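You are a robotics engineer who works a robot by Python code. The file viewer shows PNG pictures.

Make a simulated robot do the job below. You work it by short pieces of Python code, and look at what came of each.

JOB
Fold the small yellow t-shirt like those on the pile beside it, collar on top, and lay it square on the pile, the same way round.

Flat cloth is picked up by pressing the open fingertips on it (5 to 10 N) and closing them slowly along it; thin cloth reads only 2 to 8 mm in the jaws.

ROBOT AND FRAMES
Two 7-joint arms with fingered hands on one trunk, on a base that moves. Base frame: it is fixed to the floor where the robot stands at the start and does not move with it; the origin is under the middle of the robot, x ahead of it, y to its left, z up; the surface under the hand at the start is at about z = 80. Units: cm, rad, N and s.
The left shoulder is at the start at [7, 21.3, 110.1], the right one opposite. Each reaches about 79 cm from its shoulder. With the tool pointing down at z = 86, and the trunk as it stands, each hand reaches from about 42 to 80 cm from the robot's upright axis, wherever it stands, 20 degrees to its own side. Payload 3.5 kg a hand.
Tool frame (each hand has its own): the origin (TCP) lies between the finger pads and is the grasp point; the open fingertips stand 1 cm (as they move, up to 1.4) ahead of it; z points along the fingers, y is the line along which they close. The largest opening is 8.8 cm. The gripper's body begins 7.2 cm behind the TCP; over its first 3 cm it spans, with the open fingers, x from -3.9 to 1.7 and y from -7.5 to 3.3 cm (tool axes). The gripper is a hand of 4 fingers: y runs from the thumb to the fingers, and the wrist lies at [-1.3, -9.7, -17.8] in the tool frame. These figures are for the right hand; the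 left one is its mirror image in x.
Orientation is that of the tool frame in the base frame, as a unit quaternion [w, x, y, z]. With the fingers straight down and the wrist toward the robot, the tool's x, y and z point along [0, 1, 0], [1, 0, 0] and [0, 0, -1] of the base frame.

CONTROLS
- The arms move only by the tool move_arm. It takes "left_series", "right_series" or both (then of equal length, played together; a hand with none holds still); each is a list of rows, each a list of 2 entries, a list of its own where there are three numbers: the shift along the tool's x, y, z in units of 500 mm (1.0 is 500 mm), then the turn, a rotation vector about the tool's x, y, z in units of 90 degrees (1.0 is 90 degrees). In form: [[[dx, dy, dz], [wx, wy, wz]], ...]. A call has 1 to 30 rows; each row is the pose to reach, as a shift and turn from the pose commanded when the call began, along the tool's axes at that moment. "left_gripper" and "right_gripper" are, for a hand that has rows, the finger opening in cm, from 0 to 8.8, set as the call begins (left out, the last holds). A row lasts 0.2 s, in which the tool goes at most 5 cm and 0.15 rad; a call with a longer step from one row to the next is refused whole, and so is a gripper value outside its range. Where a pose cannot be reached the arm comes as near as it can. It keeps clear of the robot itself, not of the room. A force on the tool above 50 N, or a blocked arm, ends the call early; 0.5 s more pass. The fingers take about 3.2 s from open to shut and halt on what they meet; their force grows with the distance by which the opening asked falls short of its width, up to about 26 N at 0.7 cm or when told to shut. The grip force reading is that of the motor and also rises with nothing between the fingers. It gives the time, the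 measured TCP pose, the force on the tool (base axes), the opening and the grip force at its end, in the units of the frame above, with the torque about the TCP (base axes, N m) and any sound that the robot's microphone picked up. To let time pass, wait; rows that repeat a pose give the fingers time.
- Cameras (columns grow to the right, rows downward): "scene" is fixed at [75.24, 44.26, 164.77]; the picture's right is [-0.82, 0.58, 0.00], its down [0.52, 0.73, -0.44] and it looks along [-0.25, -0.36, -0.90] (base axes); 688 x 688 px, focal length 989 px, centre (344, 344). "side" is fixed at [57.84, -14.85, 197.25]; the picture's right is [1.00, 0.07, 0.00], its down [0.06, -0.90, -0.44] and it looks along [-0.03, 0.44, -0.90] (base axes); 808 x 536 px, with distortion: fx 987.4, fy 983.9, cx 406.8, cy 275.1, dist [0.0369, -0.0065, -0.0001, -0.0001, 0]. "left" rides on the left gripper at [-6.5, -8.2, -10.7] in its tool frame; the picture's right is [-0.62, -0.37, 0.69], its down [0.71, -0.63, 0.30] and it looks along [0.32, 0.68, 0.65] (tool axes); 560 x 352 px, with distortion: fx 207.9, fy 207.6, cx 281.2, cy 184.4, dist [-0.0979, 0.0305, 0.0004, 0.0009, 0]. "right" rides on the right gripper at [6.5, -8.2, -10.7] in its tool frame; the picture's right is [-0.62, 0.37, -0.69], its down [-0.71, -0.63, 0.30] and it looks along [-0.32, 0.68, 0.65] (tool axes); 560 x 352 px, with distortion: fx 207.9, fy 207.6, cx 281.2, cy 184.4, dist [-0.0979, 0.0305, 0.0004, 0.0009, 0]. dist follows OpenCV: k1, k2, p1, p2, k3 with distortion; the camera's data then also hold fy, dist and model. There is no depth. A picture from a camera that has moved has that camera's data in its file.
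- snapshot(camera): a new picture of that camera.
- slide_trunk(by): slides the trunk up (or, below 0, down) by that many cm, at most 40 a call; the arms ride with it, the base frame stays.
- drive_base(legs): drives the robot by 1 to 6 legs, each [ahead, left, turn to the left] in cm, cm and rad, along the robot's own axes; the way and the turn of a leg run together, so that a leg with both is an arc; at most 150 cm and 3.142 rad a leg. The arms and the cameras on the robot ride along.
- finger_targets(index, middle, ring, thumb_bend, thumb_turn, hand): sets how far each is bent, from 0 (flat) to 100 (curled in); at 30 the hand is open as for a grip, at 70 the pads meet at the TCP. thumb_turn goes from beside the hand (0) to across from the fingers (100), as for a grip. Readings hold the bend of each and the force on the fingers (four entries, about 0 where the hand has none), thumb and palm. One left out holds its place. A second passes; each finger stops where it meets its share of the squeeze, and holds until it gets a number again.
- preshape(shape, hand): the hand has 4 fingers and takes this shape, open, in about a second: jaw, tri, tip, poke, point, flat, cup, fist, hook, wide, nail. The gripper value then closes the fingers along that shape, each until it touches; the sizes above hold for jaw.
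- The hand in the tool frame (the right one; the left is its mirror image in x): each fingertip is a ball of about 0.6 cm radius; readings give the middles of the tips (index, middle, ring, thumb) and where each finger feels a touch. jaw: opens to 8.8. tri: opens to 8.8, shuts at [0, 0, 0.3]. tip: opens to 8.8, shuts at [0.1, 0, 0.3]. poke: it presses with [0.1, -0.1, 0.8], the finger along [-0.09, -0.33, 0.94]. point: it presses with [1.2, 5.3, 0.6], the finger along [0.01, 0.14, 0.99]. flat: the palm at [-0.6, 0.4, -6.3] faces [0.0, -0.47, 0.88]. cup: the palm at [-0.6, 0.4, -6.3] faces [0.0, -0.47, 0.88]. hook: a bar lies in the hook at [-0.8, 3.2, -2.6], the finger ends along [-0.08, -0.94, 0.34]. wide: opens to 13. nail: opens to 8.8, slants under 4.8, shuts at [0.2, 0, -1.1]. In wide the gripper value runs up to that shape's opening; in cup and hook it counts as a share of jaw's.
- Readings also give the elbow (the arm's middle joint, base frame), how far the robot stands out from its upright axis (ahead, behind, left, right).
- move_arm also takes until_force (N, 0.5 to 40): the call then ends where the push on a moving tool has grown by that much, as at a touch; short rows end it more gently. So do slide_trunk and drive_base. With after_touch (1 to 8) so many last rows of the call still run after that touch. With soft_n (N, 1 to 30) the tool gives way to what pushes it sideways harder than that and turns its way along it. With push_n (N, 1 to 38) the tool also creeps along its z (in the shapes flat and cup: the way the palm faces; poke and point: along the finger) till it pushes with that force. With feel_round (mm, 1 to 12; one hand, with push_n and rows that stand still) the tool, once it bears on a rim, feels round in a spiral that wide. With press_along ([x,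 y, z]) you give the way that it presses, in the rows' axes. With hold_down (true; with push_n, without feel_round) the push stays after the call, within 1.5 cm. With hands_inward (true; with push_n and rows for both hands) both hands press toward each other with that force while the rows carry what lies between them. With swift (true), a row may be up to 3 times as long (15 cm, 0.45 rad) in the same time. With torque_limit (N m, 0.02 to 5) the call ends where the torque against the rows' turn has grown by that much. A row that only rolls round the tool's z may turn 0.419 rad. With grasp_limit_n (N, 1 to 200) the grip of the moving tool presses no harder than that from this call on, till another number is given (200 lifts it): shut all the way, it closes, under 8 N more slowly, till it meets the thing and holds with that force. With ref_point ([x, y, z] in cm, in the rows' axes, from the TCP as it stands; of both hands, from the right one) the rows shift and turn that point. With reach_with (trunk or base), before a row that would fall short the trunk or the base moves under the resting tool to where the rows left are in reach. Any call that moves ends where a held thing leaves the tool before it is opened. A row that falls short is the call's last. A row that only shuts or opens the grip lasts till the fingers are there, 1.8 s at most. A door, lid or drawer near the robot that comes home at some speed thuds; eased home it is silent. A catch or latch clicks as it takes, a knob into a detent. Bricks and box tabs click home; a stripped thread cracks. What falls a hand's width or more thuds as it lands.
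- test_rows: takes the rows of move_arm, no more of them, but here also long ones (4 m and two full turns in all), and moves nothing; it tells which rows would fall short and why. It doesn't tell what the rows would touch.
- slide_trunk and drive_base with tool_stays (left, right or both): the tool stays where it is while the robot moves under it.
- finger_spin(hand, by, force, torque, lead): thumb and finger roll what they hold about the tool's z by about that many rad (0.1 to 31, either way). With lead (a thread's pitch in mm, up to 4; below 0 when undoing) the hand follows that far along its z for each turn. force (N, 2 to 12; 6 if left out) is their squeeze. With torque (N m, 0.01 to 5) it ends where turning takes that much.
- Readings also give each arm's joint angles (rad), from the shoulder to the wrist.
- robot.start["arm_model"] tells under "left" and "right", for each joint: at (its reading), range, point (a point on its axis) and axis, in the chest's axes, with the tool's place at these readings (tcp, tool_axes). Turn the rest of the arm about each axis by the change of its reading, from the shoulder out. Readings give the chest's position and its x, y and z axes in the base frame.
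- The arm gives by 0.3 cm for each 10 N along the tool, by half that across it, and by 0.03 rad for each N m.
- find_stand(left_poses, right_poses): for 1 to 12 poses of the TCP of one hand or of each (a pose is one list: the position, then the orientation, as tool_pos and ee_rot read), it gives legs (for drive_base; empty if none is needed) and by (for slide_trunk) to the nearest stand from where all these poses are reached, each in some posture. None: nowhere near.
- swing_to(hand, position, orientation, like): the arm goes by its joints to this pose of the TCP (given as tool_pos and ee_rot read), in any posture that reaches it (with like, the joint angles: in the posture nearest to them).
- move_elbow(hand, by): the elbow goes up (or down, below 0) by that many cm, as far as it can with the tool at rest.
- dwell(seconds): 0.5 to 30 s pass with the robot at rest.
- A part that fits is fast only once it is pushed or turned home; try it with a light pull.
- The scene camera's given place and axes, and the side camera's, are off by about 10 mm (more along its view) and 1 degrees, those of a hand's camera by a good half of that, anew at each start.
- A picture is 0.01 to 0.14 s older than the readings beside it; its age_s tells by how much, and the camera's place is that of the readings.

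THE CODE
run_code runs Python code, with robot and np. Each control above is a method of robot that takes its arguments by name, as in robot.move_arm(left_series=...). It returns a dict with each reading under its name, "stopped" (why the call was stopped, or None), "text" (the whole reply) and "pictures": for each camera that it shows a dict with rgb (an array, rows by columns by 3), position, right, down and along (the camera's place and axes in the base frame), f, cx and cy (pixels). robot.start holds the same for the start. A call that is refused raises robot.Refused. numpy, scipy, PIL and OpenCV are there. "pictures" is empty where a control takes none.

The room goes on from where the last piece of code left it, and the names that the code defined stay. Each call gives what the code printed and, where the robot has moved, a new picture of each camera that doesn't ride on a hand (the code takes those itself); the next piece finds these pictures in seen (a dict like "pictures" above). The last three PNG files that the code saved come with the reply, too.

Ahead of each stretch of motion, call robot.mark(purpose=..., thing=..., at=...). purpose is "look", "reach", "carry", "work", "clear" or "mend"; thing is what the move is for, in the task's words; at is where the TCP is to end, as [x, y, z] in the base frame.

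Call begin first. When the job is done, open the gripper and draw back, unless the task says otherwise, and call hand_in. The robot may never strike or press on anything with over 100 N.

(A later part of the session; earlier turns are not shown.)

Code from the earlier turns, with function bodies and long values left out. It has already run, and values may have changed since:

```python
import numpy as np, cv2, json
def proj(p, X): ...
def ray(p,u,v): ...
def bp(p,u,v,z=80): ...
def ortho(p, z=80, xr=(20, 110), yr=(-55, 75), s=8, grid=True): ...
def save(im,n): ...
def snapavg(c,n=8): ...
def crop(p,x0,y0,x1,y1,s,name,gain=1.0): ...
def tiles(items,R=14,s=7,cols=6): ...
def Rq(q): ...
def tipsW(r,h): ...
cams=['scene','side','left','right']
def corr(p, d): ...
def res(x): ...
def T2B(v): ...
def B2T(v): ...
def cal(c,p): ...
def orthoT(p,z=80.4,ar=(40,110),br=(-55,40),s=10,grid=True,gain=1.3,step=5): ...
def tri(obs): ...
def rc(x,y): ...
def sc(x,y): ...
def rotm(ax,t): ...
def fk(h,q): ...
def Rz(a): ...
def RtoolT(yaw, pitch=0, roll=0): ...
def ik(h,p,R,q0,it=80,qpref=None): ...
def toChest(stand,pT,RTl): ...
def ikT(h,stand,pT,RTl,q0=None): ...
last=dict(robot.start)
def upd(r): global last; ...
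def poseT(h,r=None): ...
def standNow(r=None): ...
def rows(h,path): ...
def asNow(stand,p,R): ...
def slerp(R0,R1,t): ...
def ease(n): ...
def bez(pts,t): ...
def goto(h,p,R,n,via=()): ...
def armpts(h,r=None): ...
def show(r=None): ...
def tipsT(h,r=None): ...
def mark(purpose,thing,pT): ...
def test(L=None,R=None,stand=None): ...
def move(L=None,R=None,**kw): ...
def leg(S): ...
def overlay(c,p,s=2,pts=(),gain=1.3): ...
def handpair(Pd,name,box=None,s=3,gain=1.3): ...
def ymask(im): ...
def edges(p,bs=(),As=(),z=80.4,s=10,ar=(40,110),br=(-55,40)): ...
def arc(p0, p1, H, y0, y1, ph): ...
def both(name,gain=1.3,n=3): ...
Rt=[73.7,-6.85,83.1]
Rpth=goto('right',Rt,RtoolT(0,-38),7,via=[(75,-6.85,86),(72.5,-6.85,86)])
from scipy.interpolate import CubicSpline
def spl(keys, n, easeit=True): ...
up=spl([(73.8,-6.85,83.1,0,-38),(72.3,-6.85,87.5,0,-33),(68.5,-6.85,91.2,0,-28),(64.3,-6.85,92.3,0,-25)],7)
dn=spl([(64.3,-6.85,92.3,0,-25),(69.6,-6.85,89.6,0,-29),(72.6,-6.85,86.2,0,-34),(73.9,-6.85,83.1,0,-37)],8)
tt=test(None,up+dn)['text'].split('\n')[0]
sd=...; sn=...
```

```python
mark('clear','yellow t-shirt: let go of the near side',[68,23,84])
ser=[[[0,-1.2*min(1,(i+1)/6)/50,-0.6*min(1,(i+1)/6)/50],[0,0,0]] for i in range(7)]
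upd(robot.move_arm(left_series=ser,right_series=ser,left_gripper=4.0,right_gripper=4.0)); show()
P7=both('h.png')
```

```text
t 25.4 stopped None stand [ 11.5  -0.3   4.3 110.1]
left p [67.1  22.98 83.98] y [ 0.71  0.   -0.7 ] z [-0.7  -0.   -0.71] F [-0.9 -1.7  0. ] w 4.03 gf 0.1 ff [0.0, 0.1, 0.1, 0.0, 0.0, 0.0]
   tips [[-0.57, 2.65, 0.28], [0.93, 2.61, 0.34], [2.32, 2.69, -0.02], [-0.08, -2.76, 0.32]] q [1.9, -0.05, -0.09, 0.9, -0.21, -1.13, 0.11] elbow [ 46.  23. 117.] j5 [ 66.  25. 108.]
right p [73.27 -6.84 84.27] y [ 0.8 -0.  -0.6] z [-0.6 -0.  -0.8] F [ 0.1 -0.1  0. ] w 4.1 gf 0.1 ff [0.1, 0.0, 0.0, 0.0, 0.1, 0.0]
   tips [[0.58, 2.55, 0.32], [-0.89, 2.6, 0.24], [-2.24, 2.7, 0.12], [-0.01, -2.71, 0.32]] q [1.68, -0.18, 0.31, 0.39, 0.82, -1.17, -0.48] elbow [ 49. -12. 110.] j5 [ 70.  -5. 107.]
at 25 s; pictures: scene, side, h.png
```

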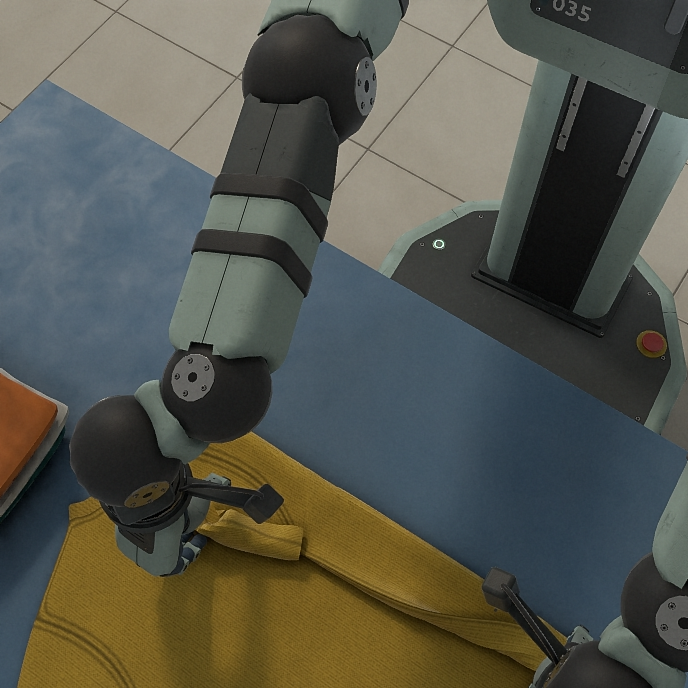

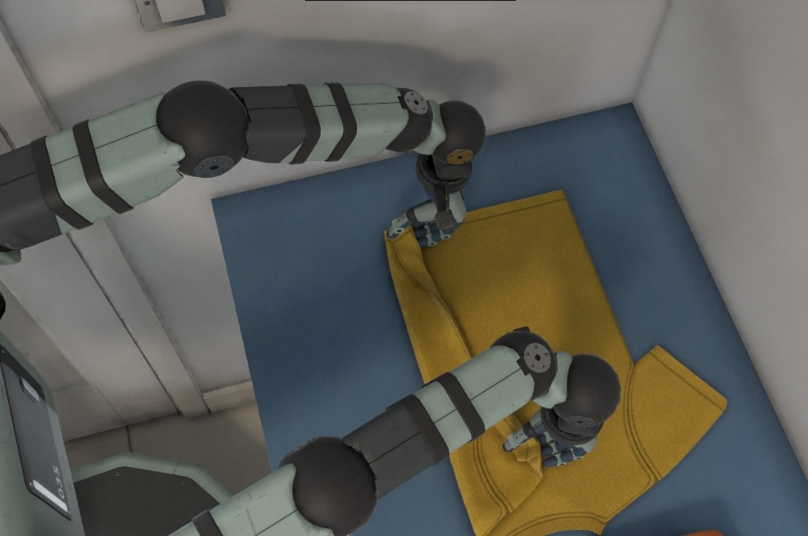

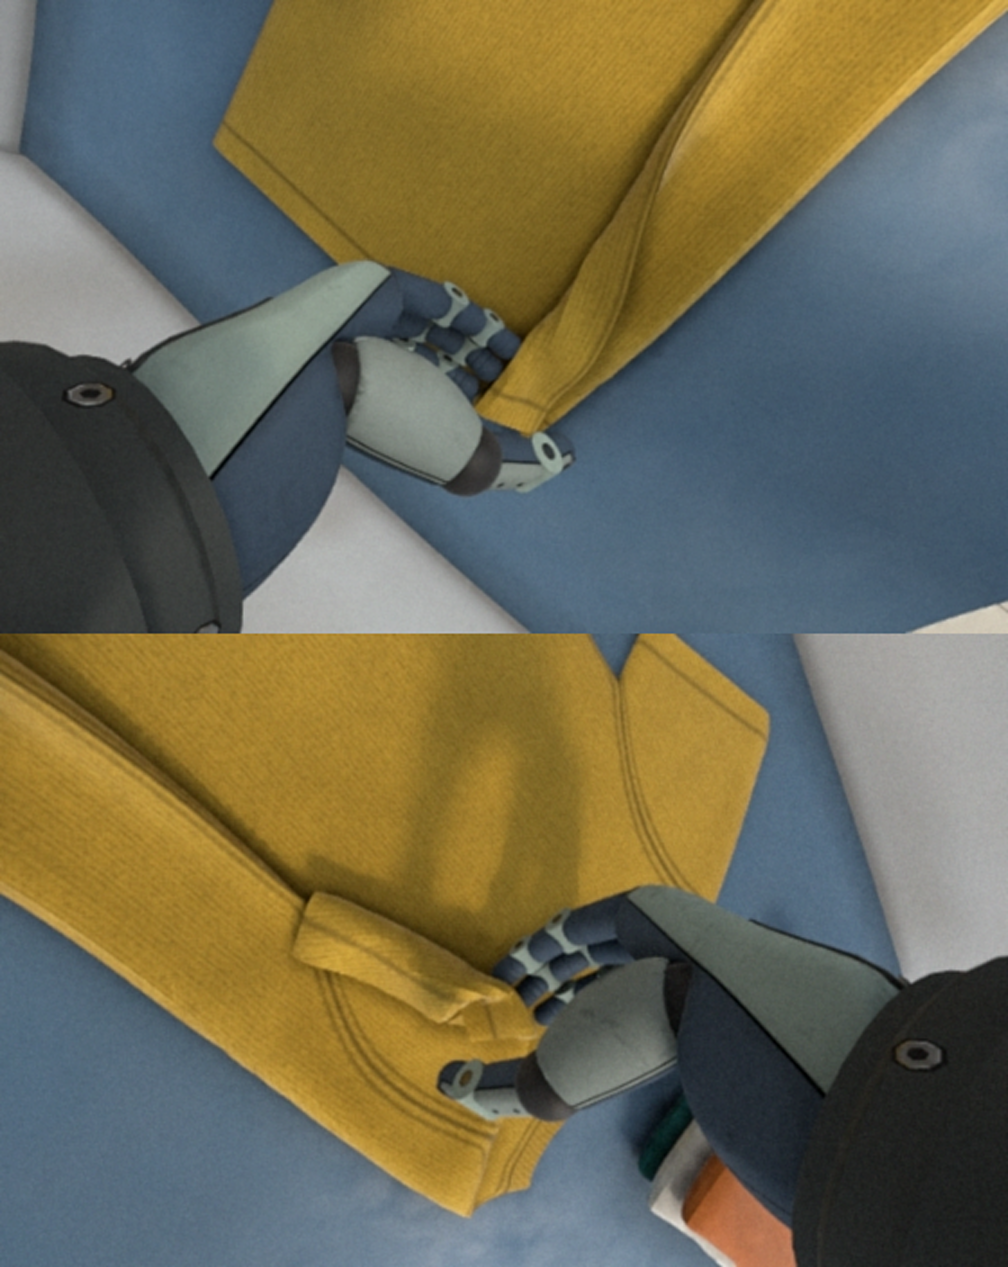

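```python
show()
P7={c:snapavg(c,8) for c in cams}; C7={c:cal(c,P7[c]) for c in cams}
def zoom(p,x0,y0,x1,y1,s,gain=1.35,step=10):
    im=cv2.resize(np.clip(p['rgb'][y0:y1,x0:x1]*gain,0,255).astype(np.uint8),None,fx=s,fy=s,interpolation=cv2.INTER_CUBIC)
    for x in range((x0//step+1)*step,x1,step):
        c=int((x-x0+.5)*s); cv2.line(im,(c,0),(c,6),(255,255,255),1); cv2.putText(im,str(x),(c-12,18),0,0.38,(255,255,255),1)
    for y in range((y0//step+1)*step,y1,step):
        c=int((y-y0+.5)*s); cv2.line(im,(0,c),(6,c),(255,255,255),1); cv2.putText(im,str(y),(8,c+4),0,0.38,(255,255,255),1)
    return im
save(zoom(P7['left'],240,60,440,290,5),'z1.png')
save(zoom(P7['right'],130,110,330,300,5),'z2.png')
save(np.hstack([zoom(P7['side'],370,210,490,380,5),zoom(P7['side'],440,366,560,536,5)]),'z3.png')
print(tipsT('left').round(1)); print(tipsT('right').round(1))
```

```text
t 25.4 stopped None stand [ 11.5  -0.3   4.3 110.1]
left p [67.1  22.98 83.98] y [ 0.71  0.   -0.7 ] z [-0.7  -0.   -0.71] F [-0.9 -1.7  0. ] w 4.03 gf 0.1 ff [0.0, 0.1, 0.1, 0.0, 0.0, 0.0]
   tips [[-0.57, 2.65, 0.28], [0.93, 2.61, 0.34], [2.32, 2.69, -0.02], [-0.08, -2.76, 0.32]] q [1.9, -0.05, -0.09, 0.9, -0.21, -1.13, 0.11] elbow [ 46.  23. 117.] j5 [ 66.  25. 108.]
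right p [73.27 -6.84 84.27] y [ 0.8 -0.  -0.6] z [-0.6 -0.  -0.8] F [ 0.1 -0.1  0. ] w 4.1 gf 0.1 ff [0.1, 0.0, 0.0, 0.0, 0.1, 0.0]
   tips [[0.58, 2.55, 0.32], [-0.89, 2.6, 0.24], [-2.24, 2.7, 0.12], [-0.01, -2.71, 0.32]] q [1.68, -0.18, 0.31, 0.39, 0.82, -1.17, -0.48] elbow [ 49. -12. 110.] j5 [ 70.  -5. 107.]
[[68.8 22.4 81.9]
 [68.7 23.9 81.9]
 [69.  25.3 82.1]
 [64.9 22.9 85.7]]
[[75.1 -6.3 82.5]
 [75.2 -7.7 82.5]
 [75.4 -9.1 82.6]
 [70.9 -6.8 85.6]]
at 25 s; pictures: z1.png, z2.png, z3.png
```

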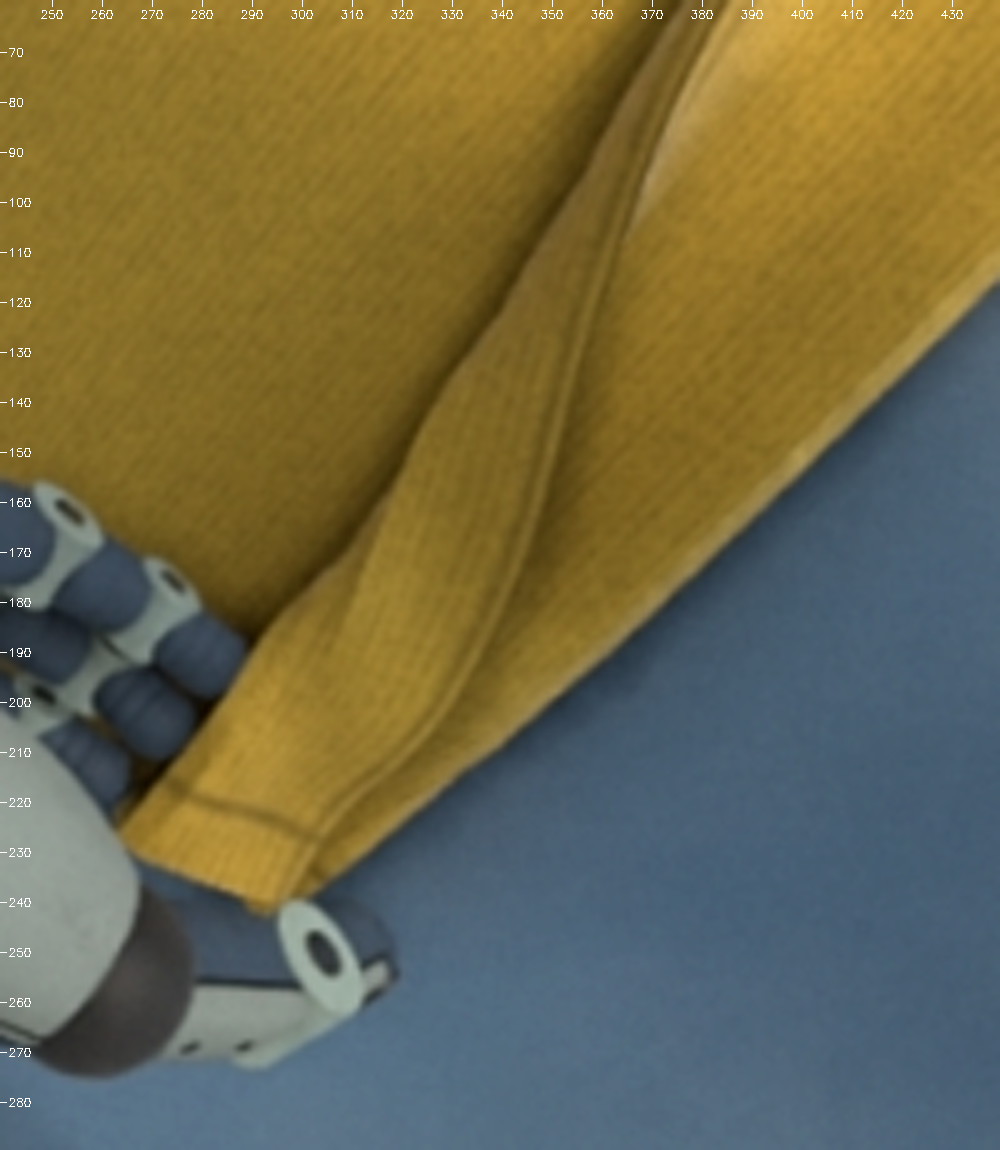

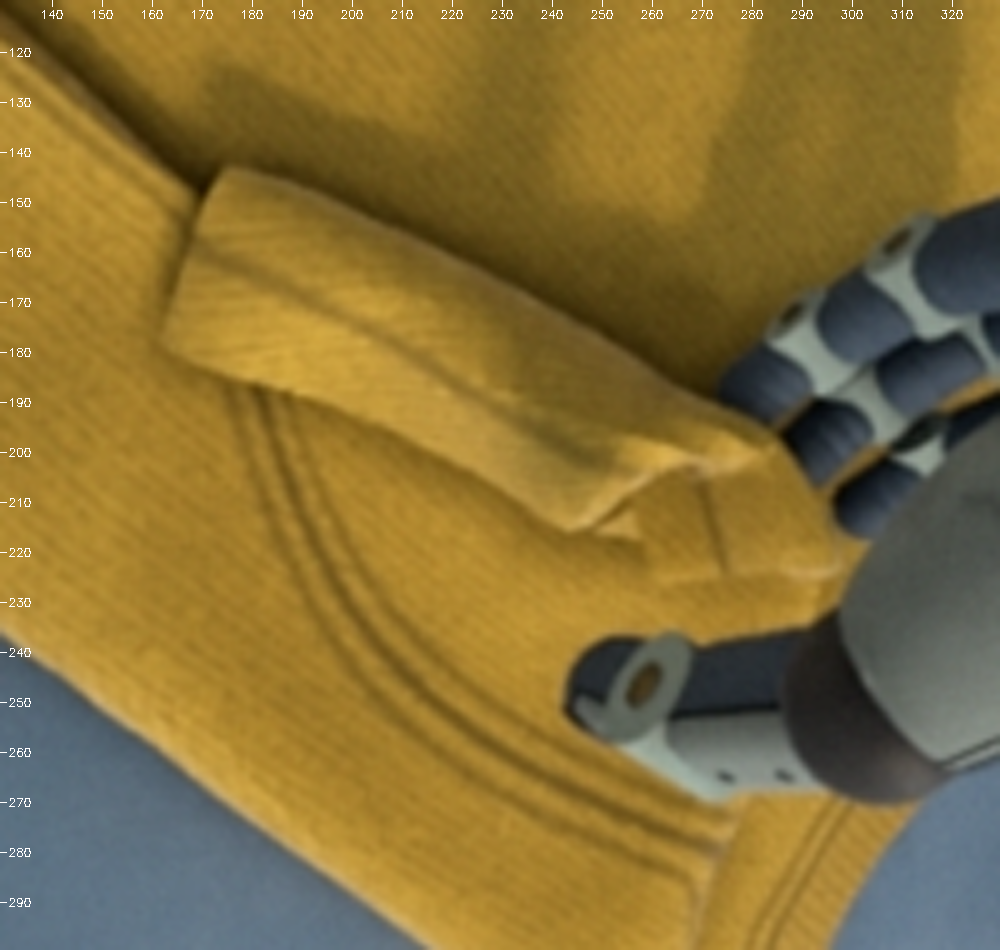

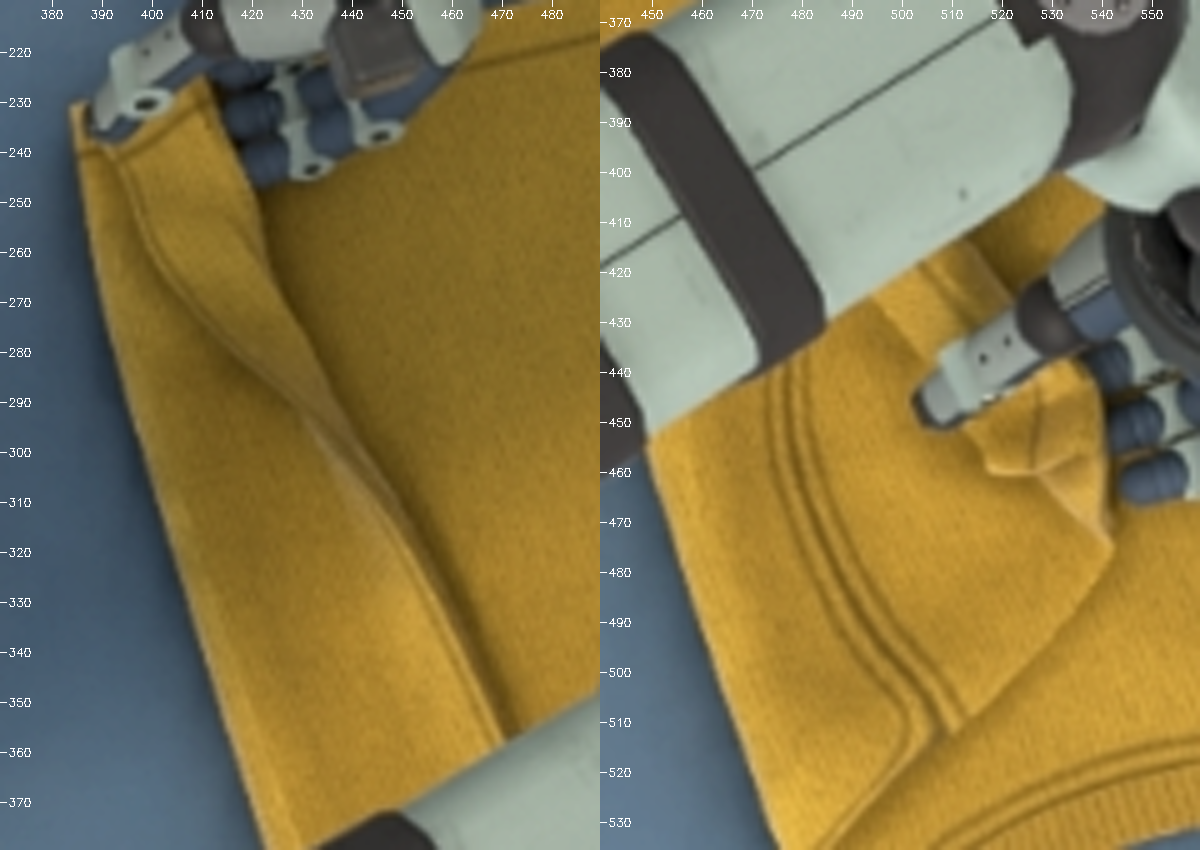

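```python
def T3(name,*obs,C=None):
    C=C or C7
    X,e=tri([(C[c],uv) for c,uv in obs]); print(name,B2T(X).round(2),e); return B2T(X)
T3('hem ridge end',('left',(263,227)),('side',(410.5,224.5)))
T3('hem ridge stitch',('left',(272,215.5)),('side',(412,230)))
T3('hem tail stitch',('left',(305,227.5)),('side',(390.5,238.5)))
T3('fold stitch',('left',(306,236)),('side',(385.3,240.5)))
T3('sleeve tail corner',('right',(259,226)),('side',(517,460)))
T3('sleeve stitch',('right',(274.5,224)),('side',(526.5,459.5)))
T3('sleeve fold top',('right',(283,197)),('side',(535,437.5)))
T3('sleeve low corner',('right',(161.5,179)),('scene',(303,527)))
T3('sleeve low fold',('right',(176,143)),('scene',(299,560)))
T3('shoulder seam',('right',(274,281)),('side',(509,514)))
save(zoom(P7['scene'],180,470,600,688,3,step=20),'z1.png')
save(orthoT(C7['side'],z=81.3,ar=(58,88),br=(-20,32),s=20,step=2),'o1.png')
save(orthoT(C7['scene'],z=81.3,ar=(58,88),br=(-20,32),s=20,step=2),'o2.png')
```

```text
hem ridge end [68.05 24.01 85.28] [[1.2, -0.7], [0.1, -0.7]]
hem ridge stitch [68.12 23.48 84.44] [[-0.3, 0.4], [0.1, 0.3]]
hem tail stitch [65.42 23.58 82.69] [[-2.2, 3.7], [1.0, 2.3]]
fold stitch [64.76 24.15 81.92] [[-0.5, 0.7], [0.2, 0.5]]
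sleeve tail corner [72.01 -7.97 81.57] [[0.9, -0.4], [-0.7, -0.1]]
sleeve stitch [72.99 -8.41 82.38] [[0.3, -0.2], [-0.2, -0.0]]
sleeve fold top [74.61 -6.55 83.93] [[-1.3, 0.8], [0.9, -0.2]]
sleeve low corner [69.32 -0.23 81.92] [[-1.7, 1.8], [-0.9, 1.8]]
sleeve low fold [71.73  1.   81.73] [[-2.2, 0.8], [-1.5, 1.1]]
shoulder seam [ 69.25 -13.57  80.66] [[0.8, -0.4], [-0.7, -0.1]]
at 25 s; pictures: z1.png, o1.png, o2.png
```

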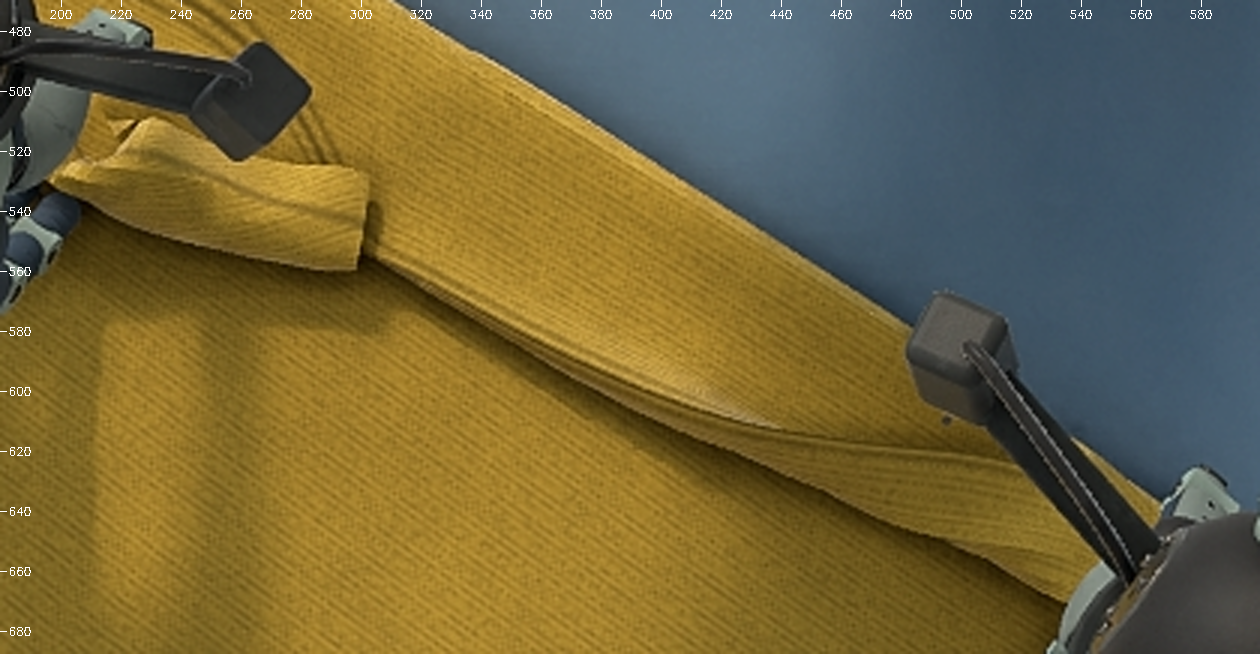

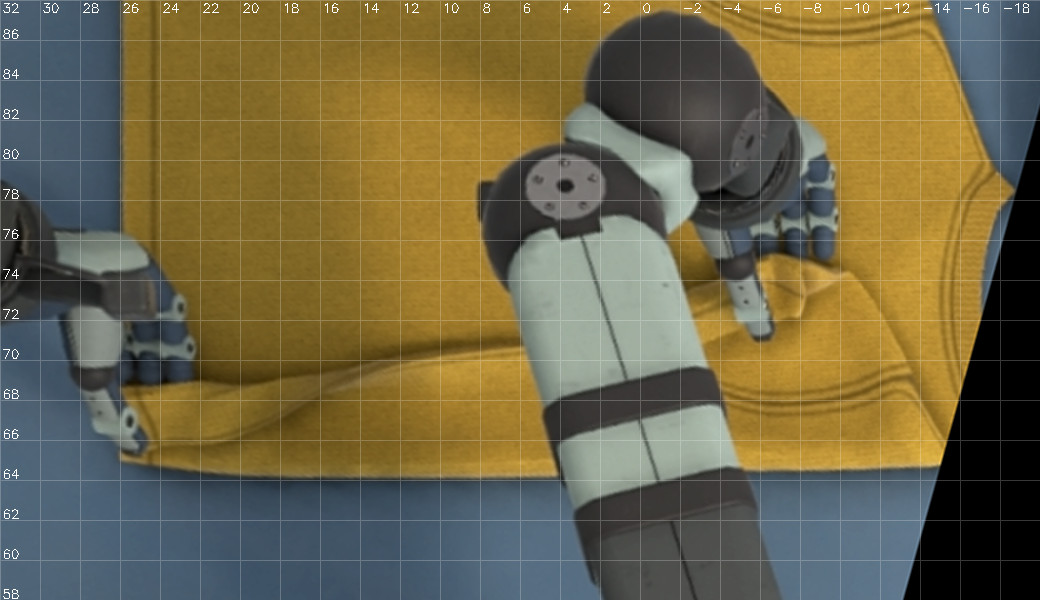

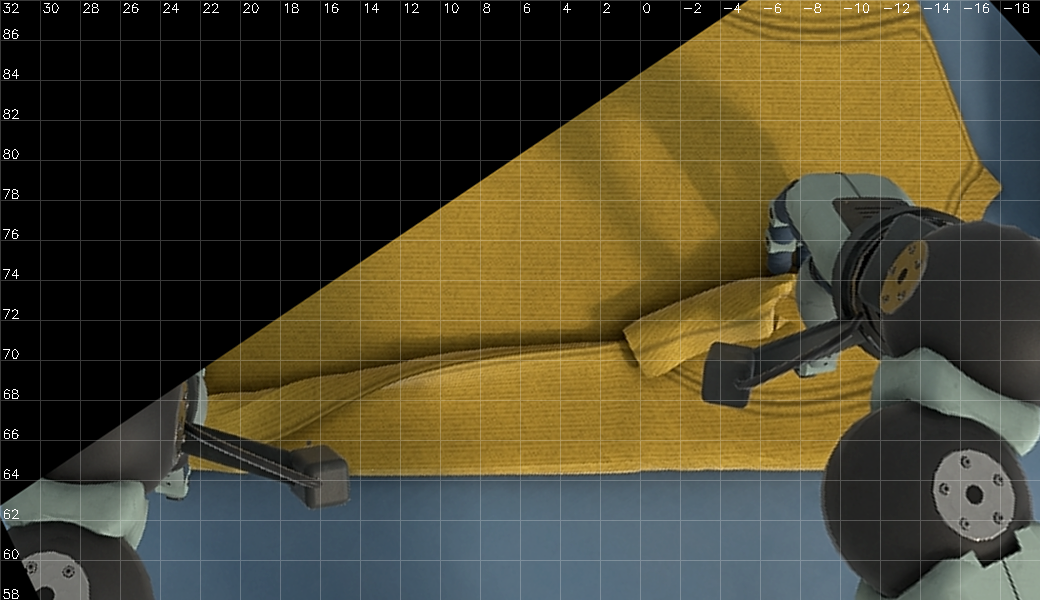

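```python
def tipPath(path,off): return [(p-R@np.array(off),R) for p,R in path]
thL=np.array(last['left_fingertips'][3]); thR=np.array(last['right_fingertips'][3])
a=tipsT('left')[3]; b=tipsT('right')[3]
Lp=tipPath(spl([(*a,0,-45),(65.0,23,84.2,0,-22),(65.2,23,83.2,0,8)],10),thL)
Rp=tipPath(spl([(*b,0,-37),(70.9,-6,84.3,0,-17),(70.9,-5,83.4,0,8)],10),thR)
mark('work','yellow t-shirt: smooth the near flap flat',Lp[-1][0])
move(Lp,Rp); show(); print(tipsT('left').round(1)); print(tipsT('right').round(1))
P8=both('h.png')
```

```text
t 28.4 stopped None stand [ 11.5  -0.3   4.3 110. ]
left p [67.88 23.07 83.96] y [0.99 0.   0.14] z [ 0.14 -0.   -0.99] F [ 0.2  0.6 -0.6] w 4.03 gf 0.1 ff [0.0, 0.0, 0.0, 0.0, 0.0, 0.0]
   tips [[-0.57, 2.65, 0.28], [0.93, 2.61, 0.34], [2.32, 2.69, -0.02], [-0.08, -2.76, 0.32]] q [2.25, -0.13, -0.13, 1.88, -0.18, 0.41, 0.02] elbow [ 42.  20. 126.] j5 [ 53.  24. 107.]
right p [73.54 -5.   84.03] y [0.99 0.   0.14] z [ 0.14  0.   -0.99] F [ 0.1  0.1 -0.2] w 4.1 gf 0.0 ff [0.1, 0.1, 0.0, 0.1, 0.0, 0.1]
   tips [[0.58, 2.55, 0.32], [-0.89, 2.6, 0.24], [-2.24, 2.7, 0.12], [-0.01, -2.71, 0.32]] q [1.85, 0.3, 1.01, 1.57, 0.9, 0.5, -0.26] elbow [ 49. -25. 116.] j5 [ 59.  -7. 107.]
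[[70.5 22.5 84.1]
 [70.5 24.  84. ]
 [70.5 25.4 84.4]
 [65.2 23.  83.3]]
[[76.1 -4.4 84.1]
 [76.1 -5.9 84.1]
 [76.2 -7.2 84.3]
 [70.9 -5.  83.3]]
at 28 s; pictures: scene, side, h.png
```

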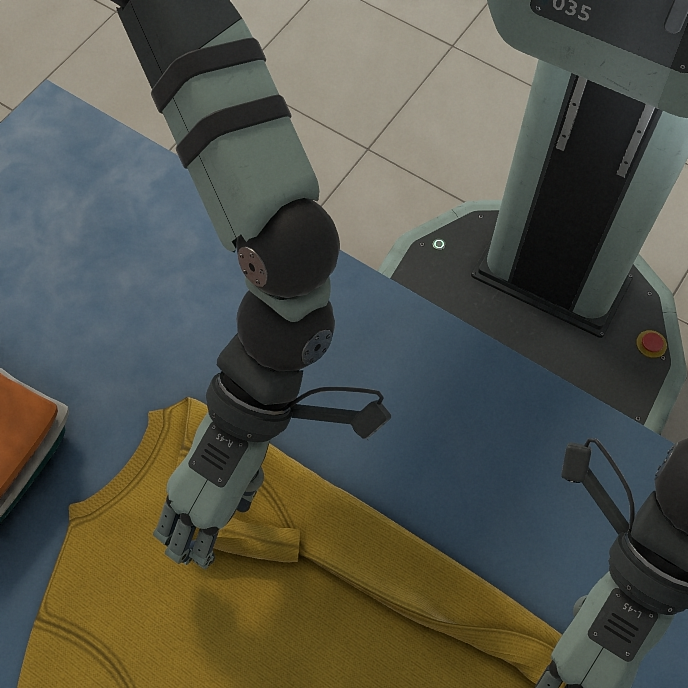

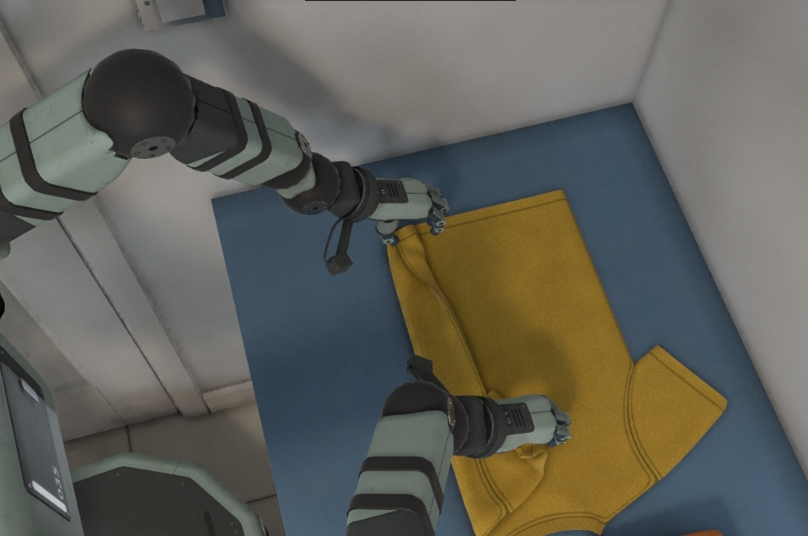

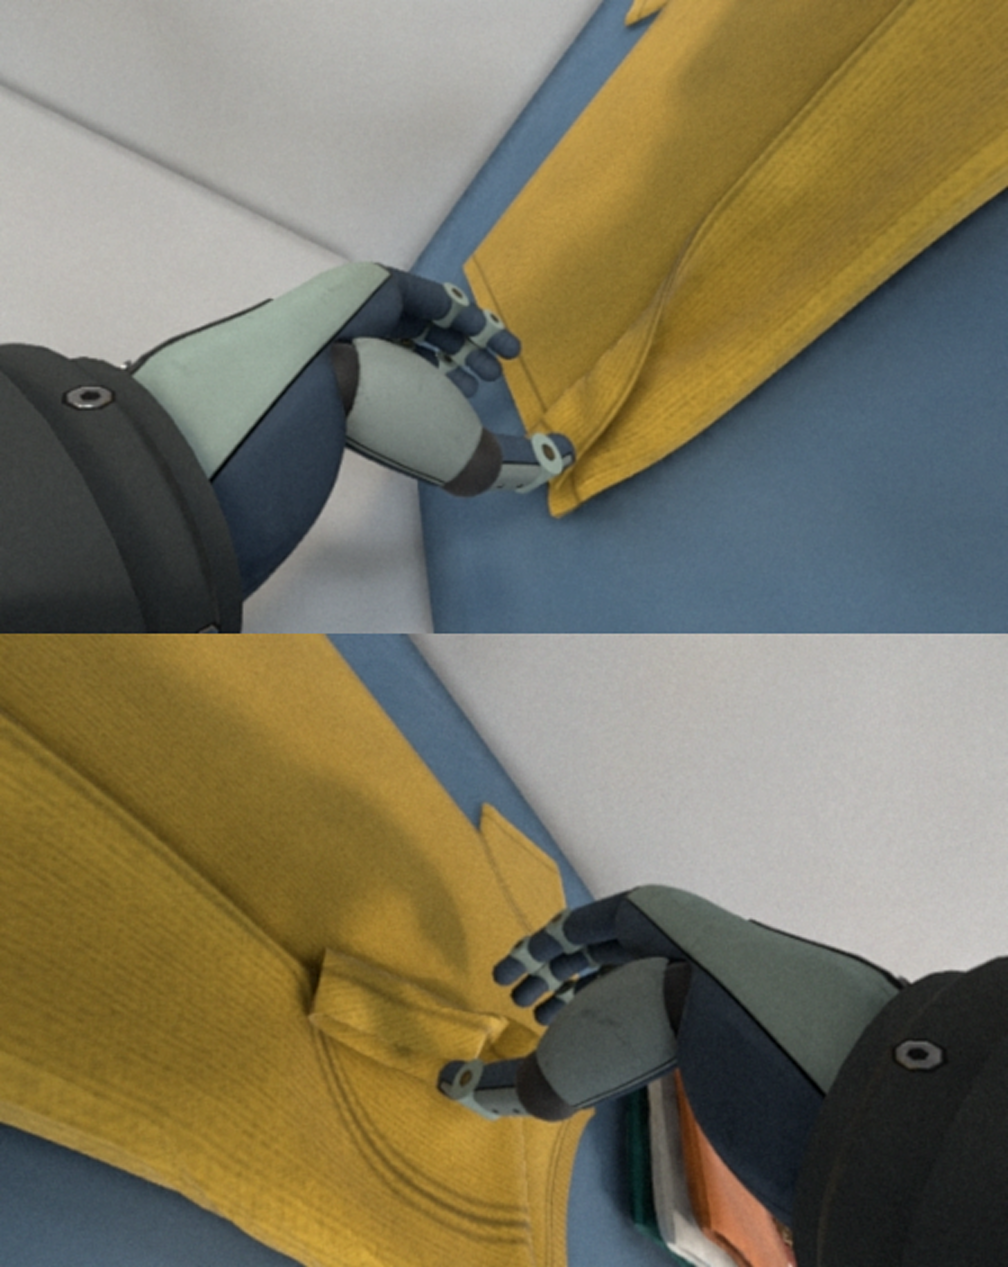

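```python
a=tipsT('left')[3]; b=tipsT('right')[3]
Lp=tipPath(spl([(*a,0,8),(65.2,23,82.1,0,8),(66.2,23,81.5,0,9),(68.5,23,81.35,0,10),(72,23,81.35,0,10),(74,23,82.2,0,10),(75,23,84.5,0,10)],16),thL)
Rp=tipPath(spl([(*b,0,8),(70.5,-4.8,82.4,0,8),(71.5,-4.5,81.9,0,9),(74,-4,81.8,0,10),(78,-3.2,81.8,0,10),(80,-2.8,82.6,0,10),(81,-2.6,85,0,10)],16),thR)
tt=test(Lp,Rp)['text'].split('\n')[0]; print(tt)
mark('work','yellow t-shirt: smooth the near flap flat',Lp[-1][0])
if tt.startswith('every'):
    move(Lp,Rp); show(); P8=both('h.png')
```

```text
every row is in reach
t 32.1 stopped None stand [ 11.5  -0.3   4.3 110. ]
left p [77.69 23.11 85.25] y [0.99 0.   0.17] z [ 0.17  0.   -0.99] F [ 0.2  1.  -0.9] w 4.03 gf 0.0 ff [0.1, 0.0, 0.1, 0.0, 0.0, 0.0]
   tips [[-0.57, 2.65, 0.28], [0.93, 2.61, 0.34], [2.32, 2.69, -0.02], [-0.08, -2.76, 0.32]] q [2.1, -0.1, -0.12, 1.43, -0.14, 0.16, 0.06] elbow [ 44.  21. 122.] j5 [ 60.  24. 107.]
right p [83.68 -2.51 85.86] y [0.98 0.   0.17] z [ 0.17  0.   -0.98] F [ 0.2 -0.2  0. ] w 4.1 gf 0.1 ff [0.0, 0.1, 0.0, 0.0, 0.0, 0.1]
   tips [[0.58, 2.55, 0.32], [-0.89, 2.6, 0.24], [-2.24, 2.7, 0.12], [-0.01, -2.71, 0.32]] q [1.76, 0.07, 0.95, 0.96, 0.75, 0.22, -0.5] elbow [ 50. -18. 114.] j5 [ 67.  -5. 108.]
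at 32 s; pictures: scene, side, h.png
```

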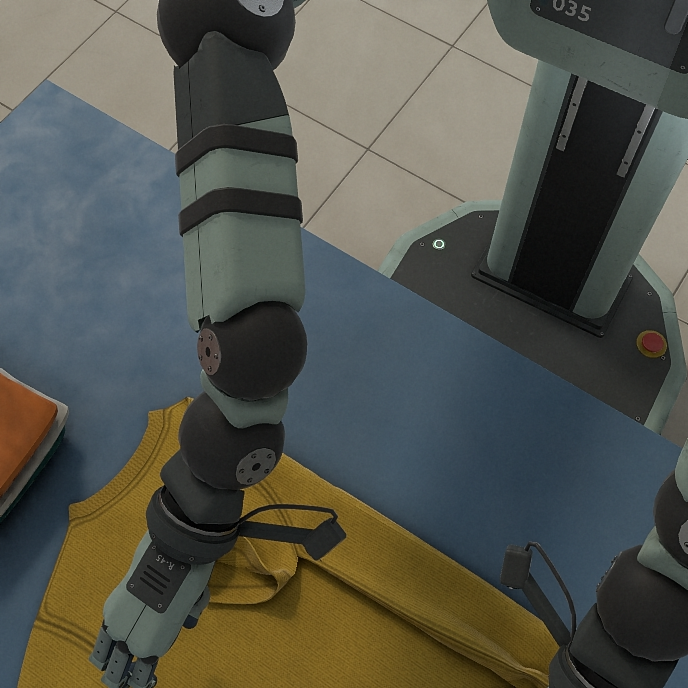

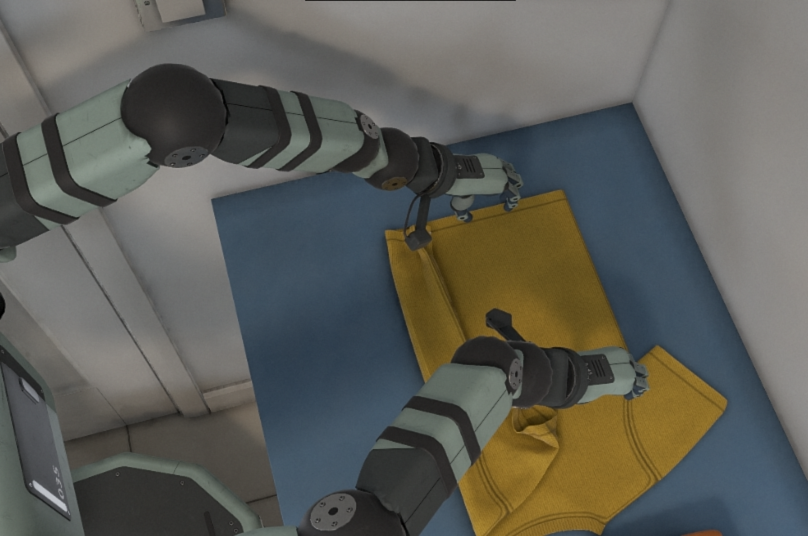

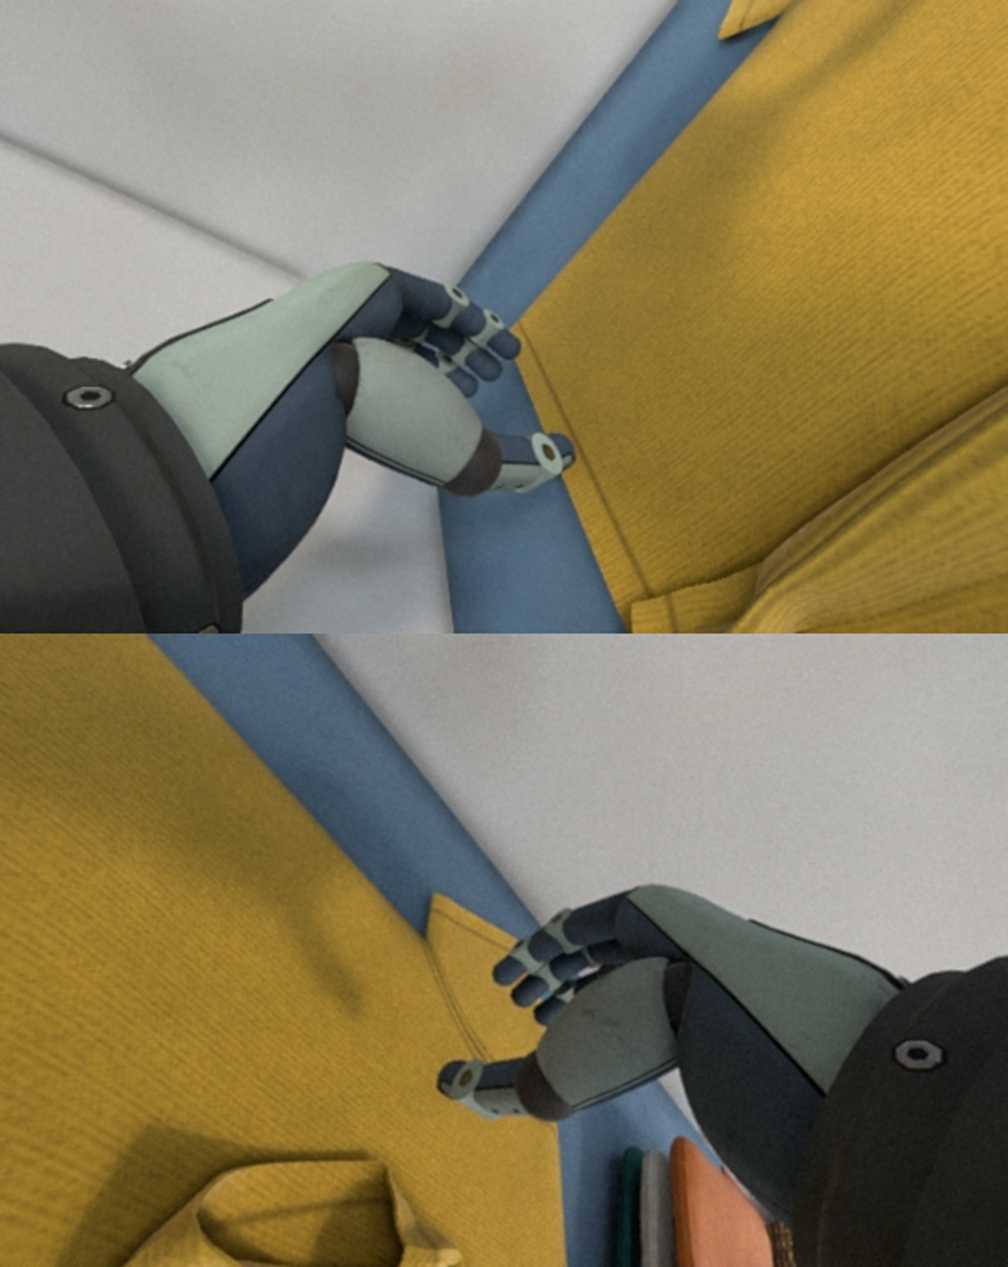

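```python
P9={c:snapavg(c,6) for c in cams}; C9={c:cal(c,P9[c]) for c in cams}
save(zoom(P9['scene'],180,470,600,688,3,step=20),'z1.png')
save(np.hstack([zoom(P9['side'],370,210,490,380,5),zoom(P9['side'],450,366,570,536,5)]),'z2.png')
save(np.vstack([zoom(P9['left'],320,200,560,352,4),zoom(P9['right'],40,250,280,352,4)]),'z3.png')
edges(C9['side'],bs=(25.5,24,20,15,10,5,-8,-12),z=80.8)
```

```text
b=25.5: a 65.3..90.0;  b=24.0: a 65.1..90.0;  b=20.0: a 64.7..90.0;  b=15.0: a 64.6..90.0;  b=10.0: a 64.5..90.0;  b=5.0: a 64.6..90.0;  b=-8.0: a 65.5..98.9;  b=-12.0: a 64.9..92.5;
at 32 s; pictures: z1.png, z2.png, z3.png
```

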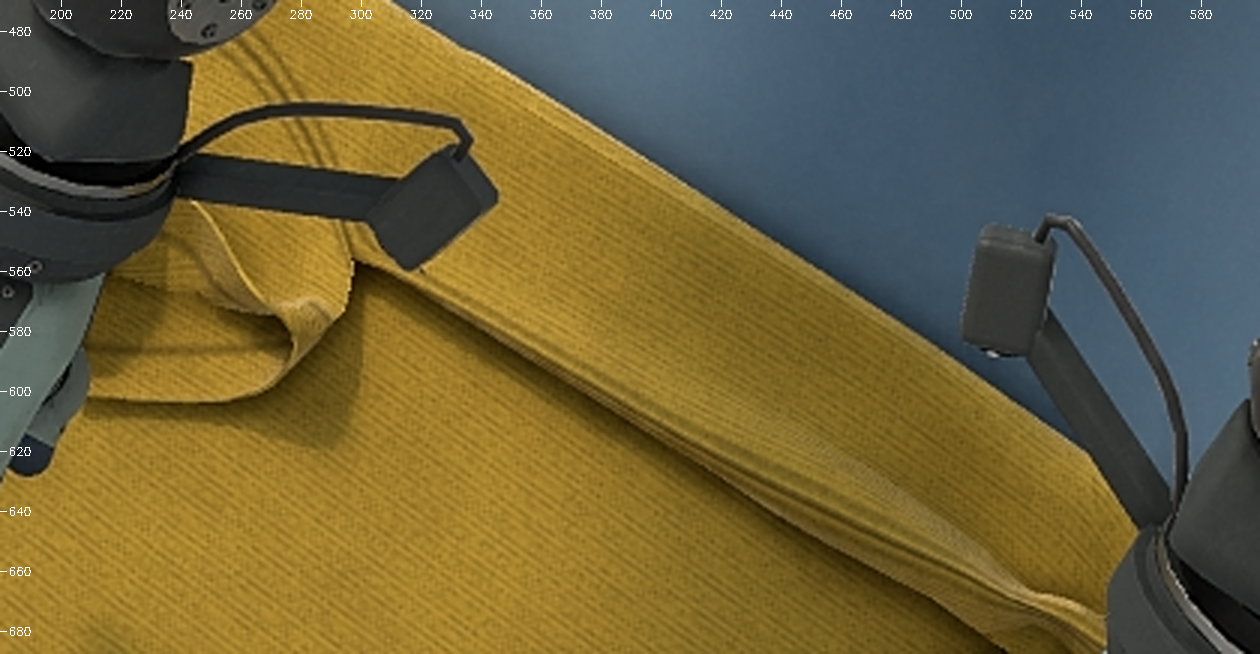

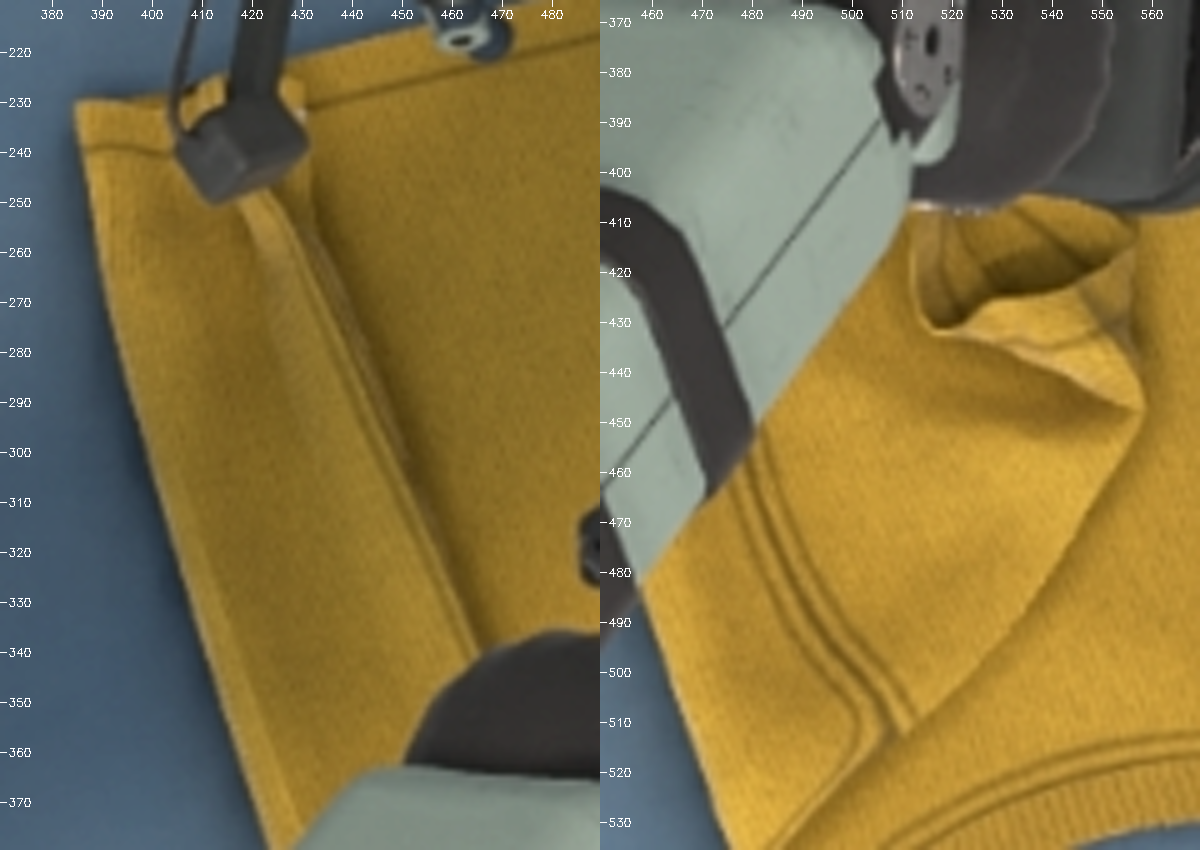

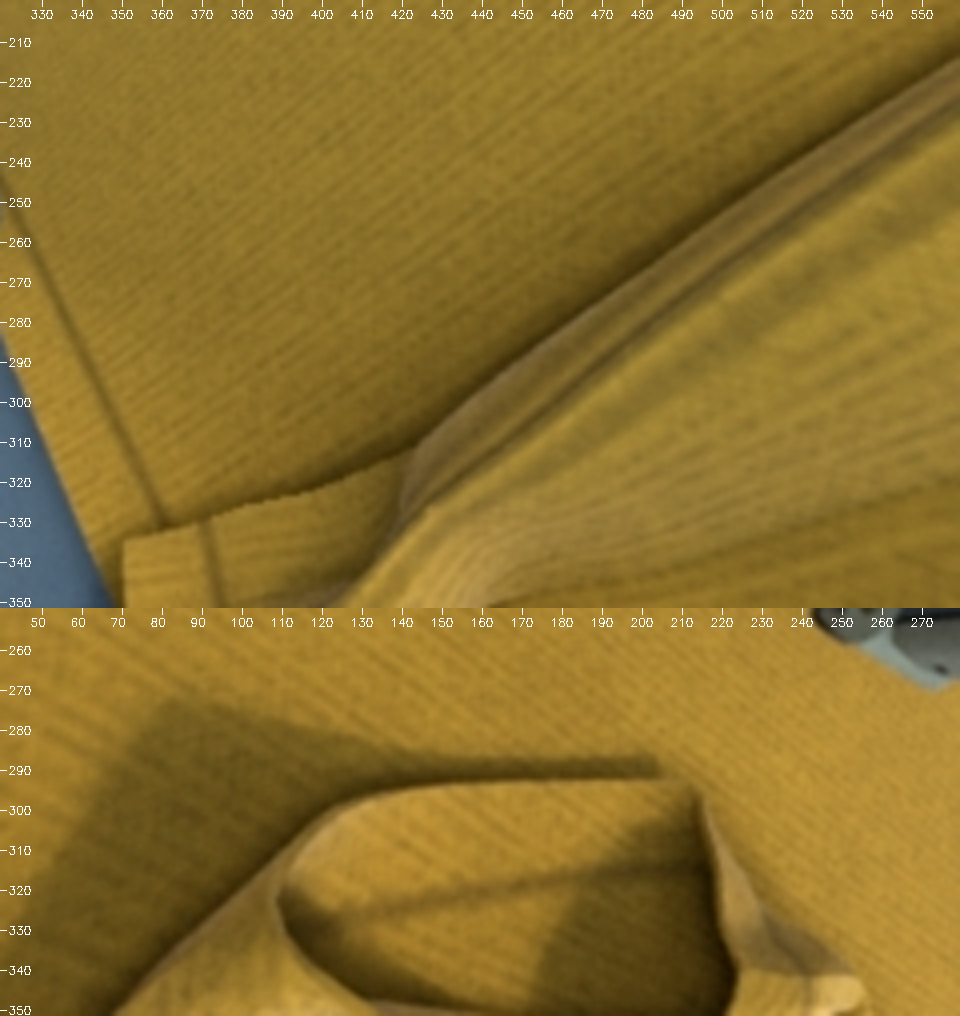

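```python
for nm,c,uv in [('lip near','side',(516,432)),('lip mid','side',(513,415)),('lip right','side',(535,425)),('top seam','side',(557,447)),('low tip','side',(557,411)),
                ('lip scene','scene',(244,537)),('lip scene2','scene',(262,566)),('under seam','scene',(285,572)),('low edge','scene',(262,602)),('low edge2','scene',(212,602))]:
    print(nm,[B2T(bp(C9[c],*uv,z=z)).round(1).tolist() for z in (81,82,83,84)])
T3('low tip',('side',(557,410)),('right',(213,293)),C=C9)
T3('lip r',('side',(545,422)),('right',(224,341)),C=C9)
T3('under',('scene',(277,578)),('right',(109,323)),C=C9)
```

```text
lip near [[73.2, -4.6, 81.0], [73.0, -4.8, 82.0], [72.8, -5.1, 83.0], [72.6, -5.3, 84.0]]
lip mid [[73.5, -2.5, 81.0], [73.3, -2.7, 82.0], [73.1, -3.0, 83.0], [72.9, -3.3, 84.0]]
lip right [[75.7, -4.4, 81.0], [75.4, -4.6, 82.0], [75.2, -4.9, 83.0], [75.0, -5.1, 84.0]]
top seam [[77.3, -7.6, 81.0], [77.1, -7.9, 82.0], [76.8, -8.1, 83.0], [76.6, -8.3, 84.0]]
low tip [[78.8, -3.4, 81.0], [78.6, -3.7, 82.0], [78.3, -3.9, 83.0], [78.1, -4.2, 84.0]]
lip scene [[72.5, -4.1, 81.0], [72.6, -3.8, 82.0], [72.8, -3.6, 83.0], [72.9, -3.4, 84.0]]
lip scene2 [[73.6, -1.4, 81.0], [73.7, -1.2, 82.0], [73.9, -1.0, 83.0], [74.0, -0.8, 84.0]]
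under seam [[72.9, 0.5, 81.0], [73.1, 0.7, 82.0], [73.2, 0.9, 83.0], [73.4, 1.1, 84.0]]
low edge [[76.0, 0.4, 81.0], [76.1, 0.6, 82.0], [76.2, 0.8, 83.0], [76.3, 0.9, 84.0]]
low edge2 [[78.3, -3.0, 81.0], [78.4, -2.8, 82.0], [78.5, -2.6, 83.0], [78.6, -2.4, 84.0]]
low tip [78.83 -3.39 81.46] [[0.6, -0.4], [-0.6, 1.2]]
lip r [76.58 -4.76 82.71] [[0.3, -0.1], [-0.4, 0.6]]
under [74.53  1.5  86.51] [[2.4, 2.0], [7.0, 4.5]]
at 32 s; pictures: none, as the robot has not moved
```

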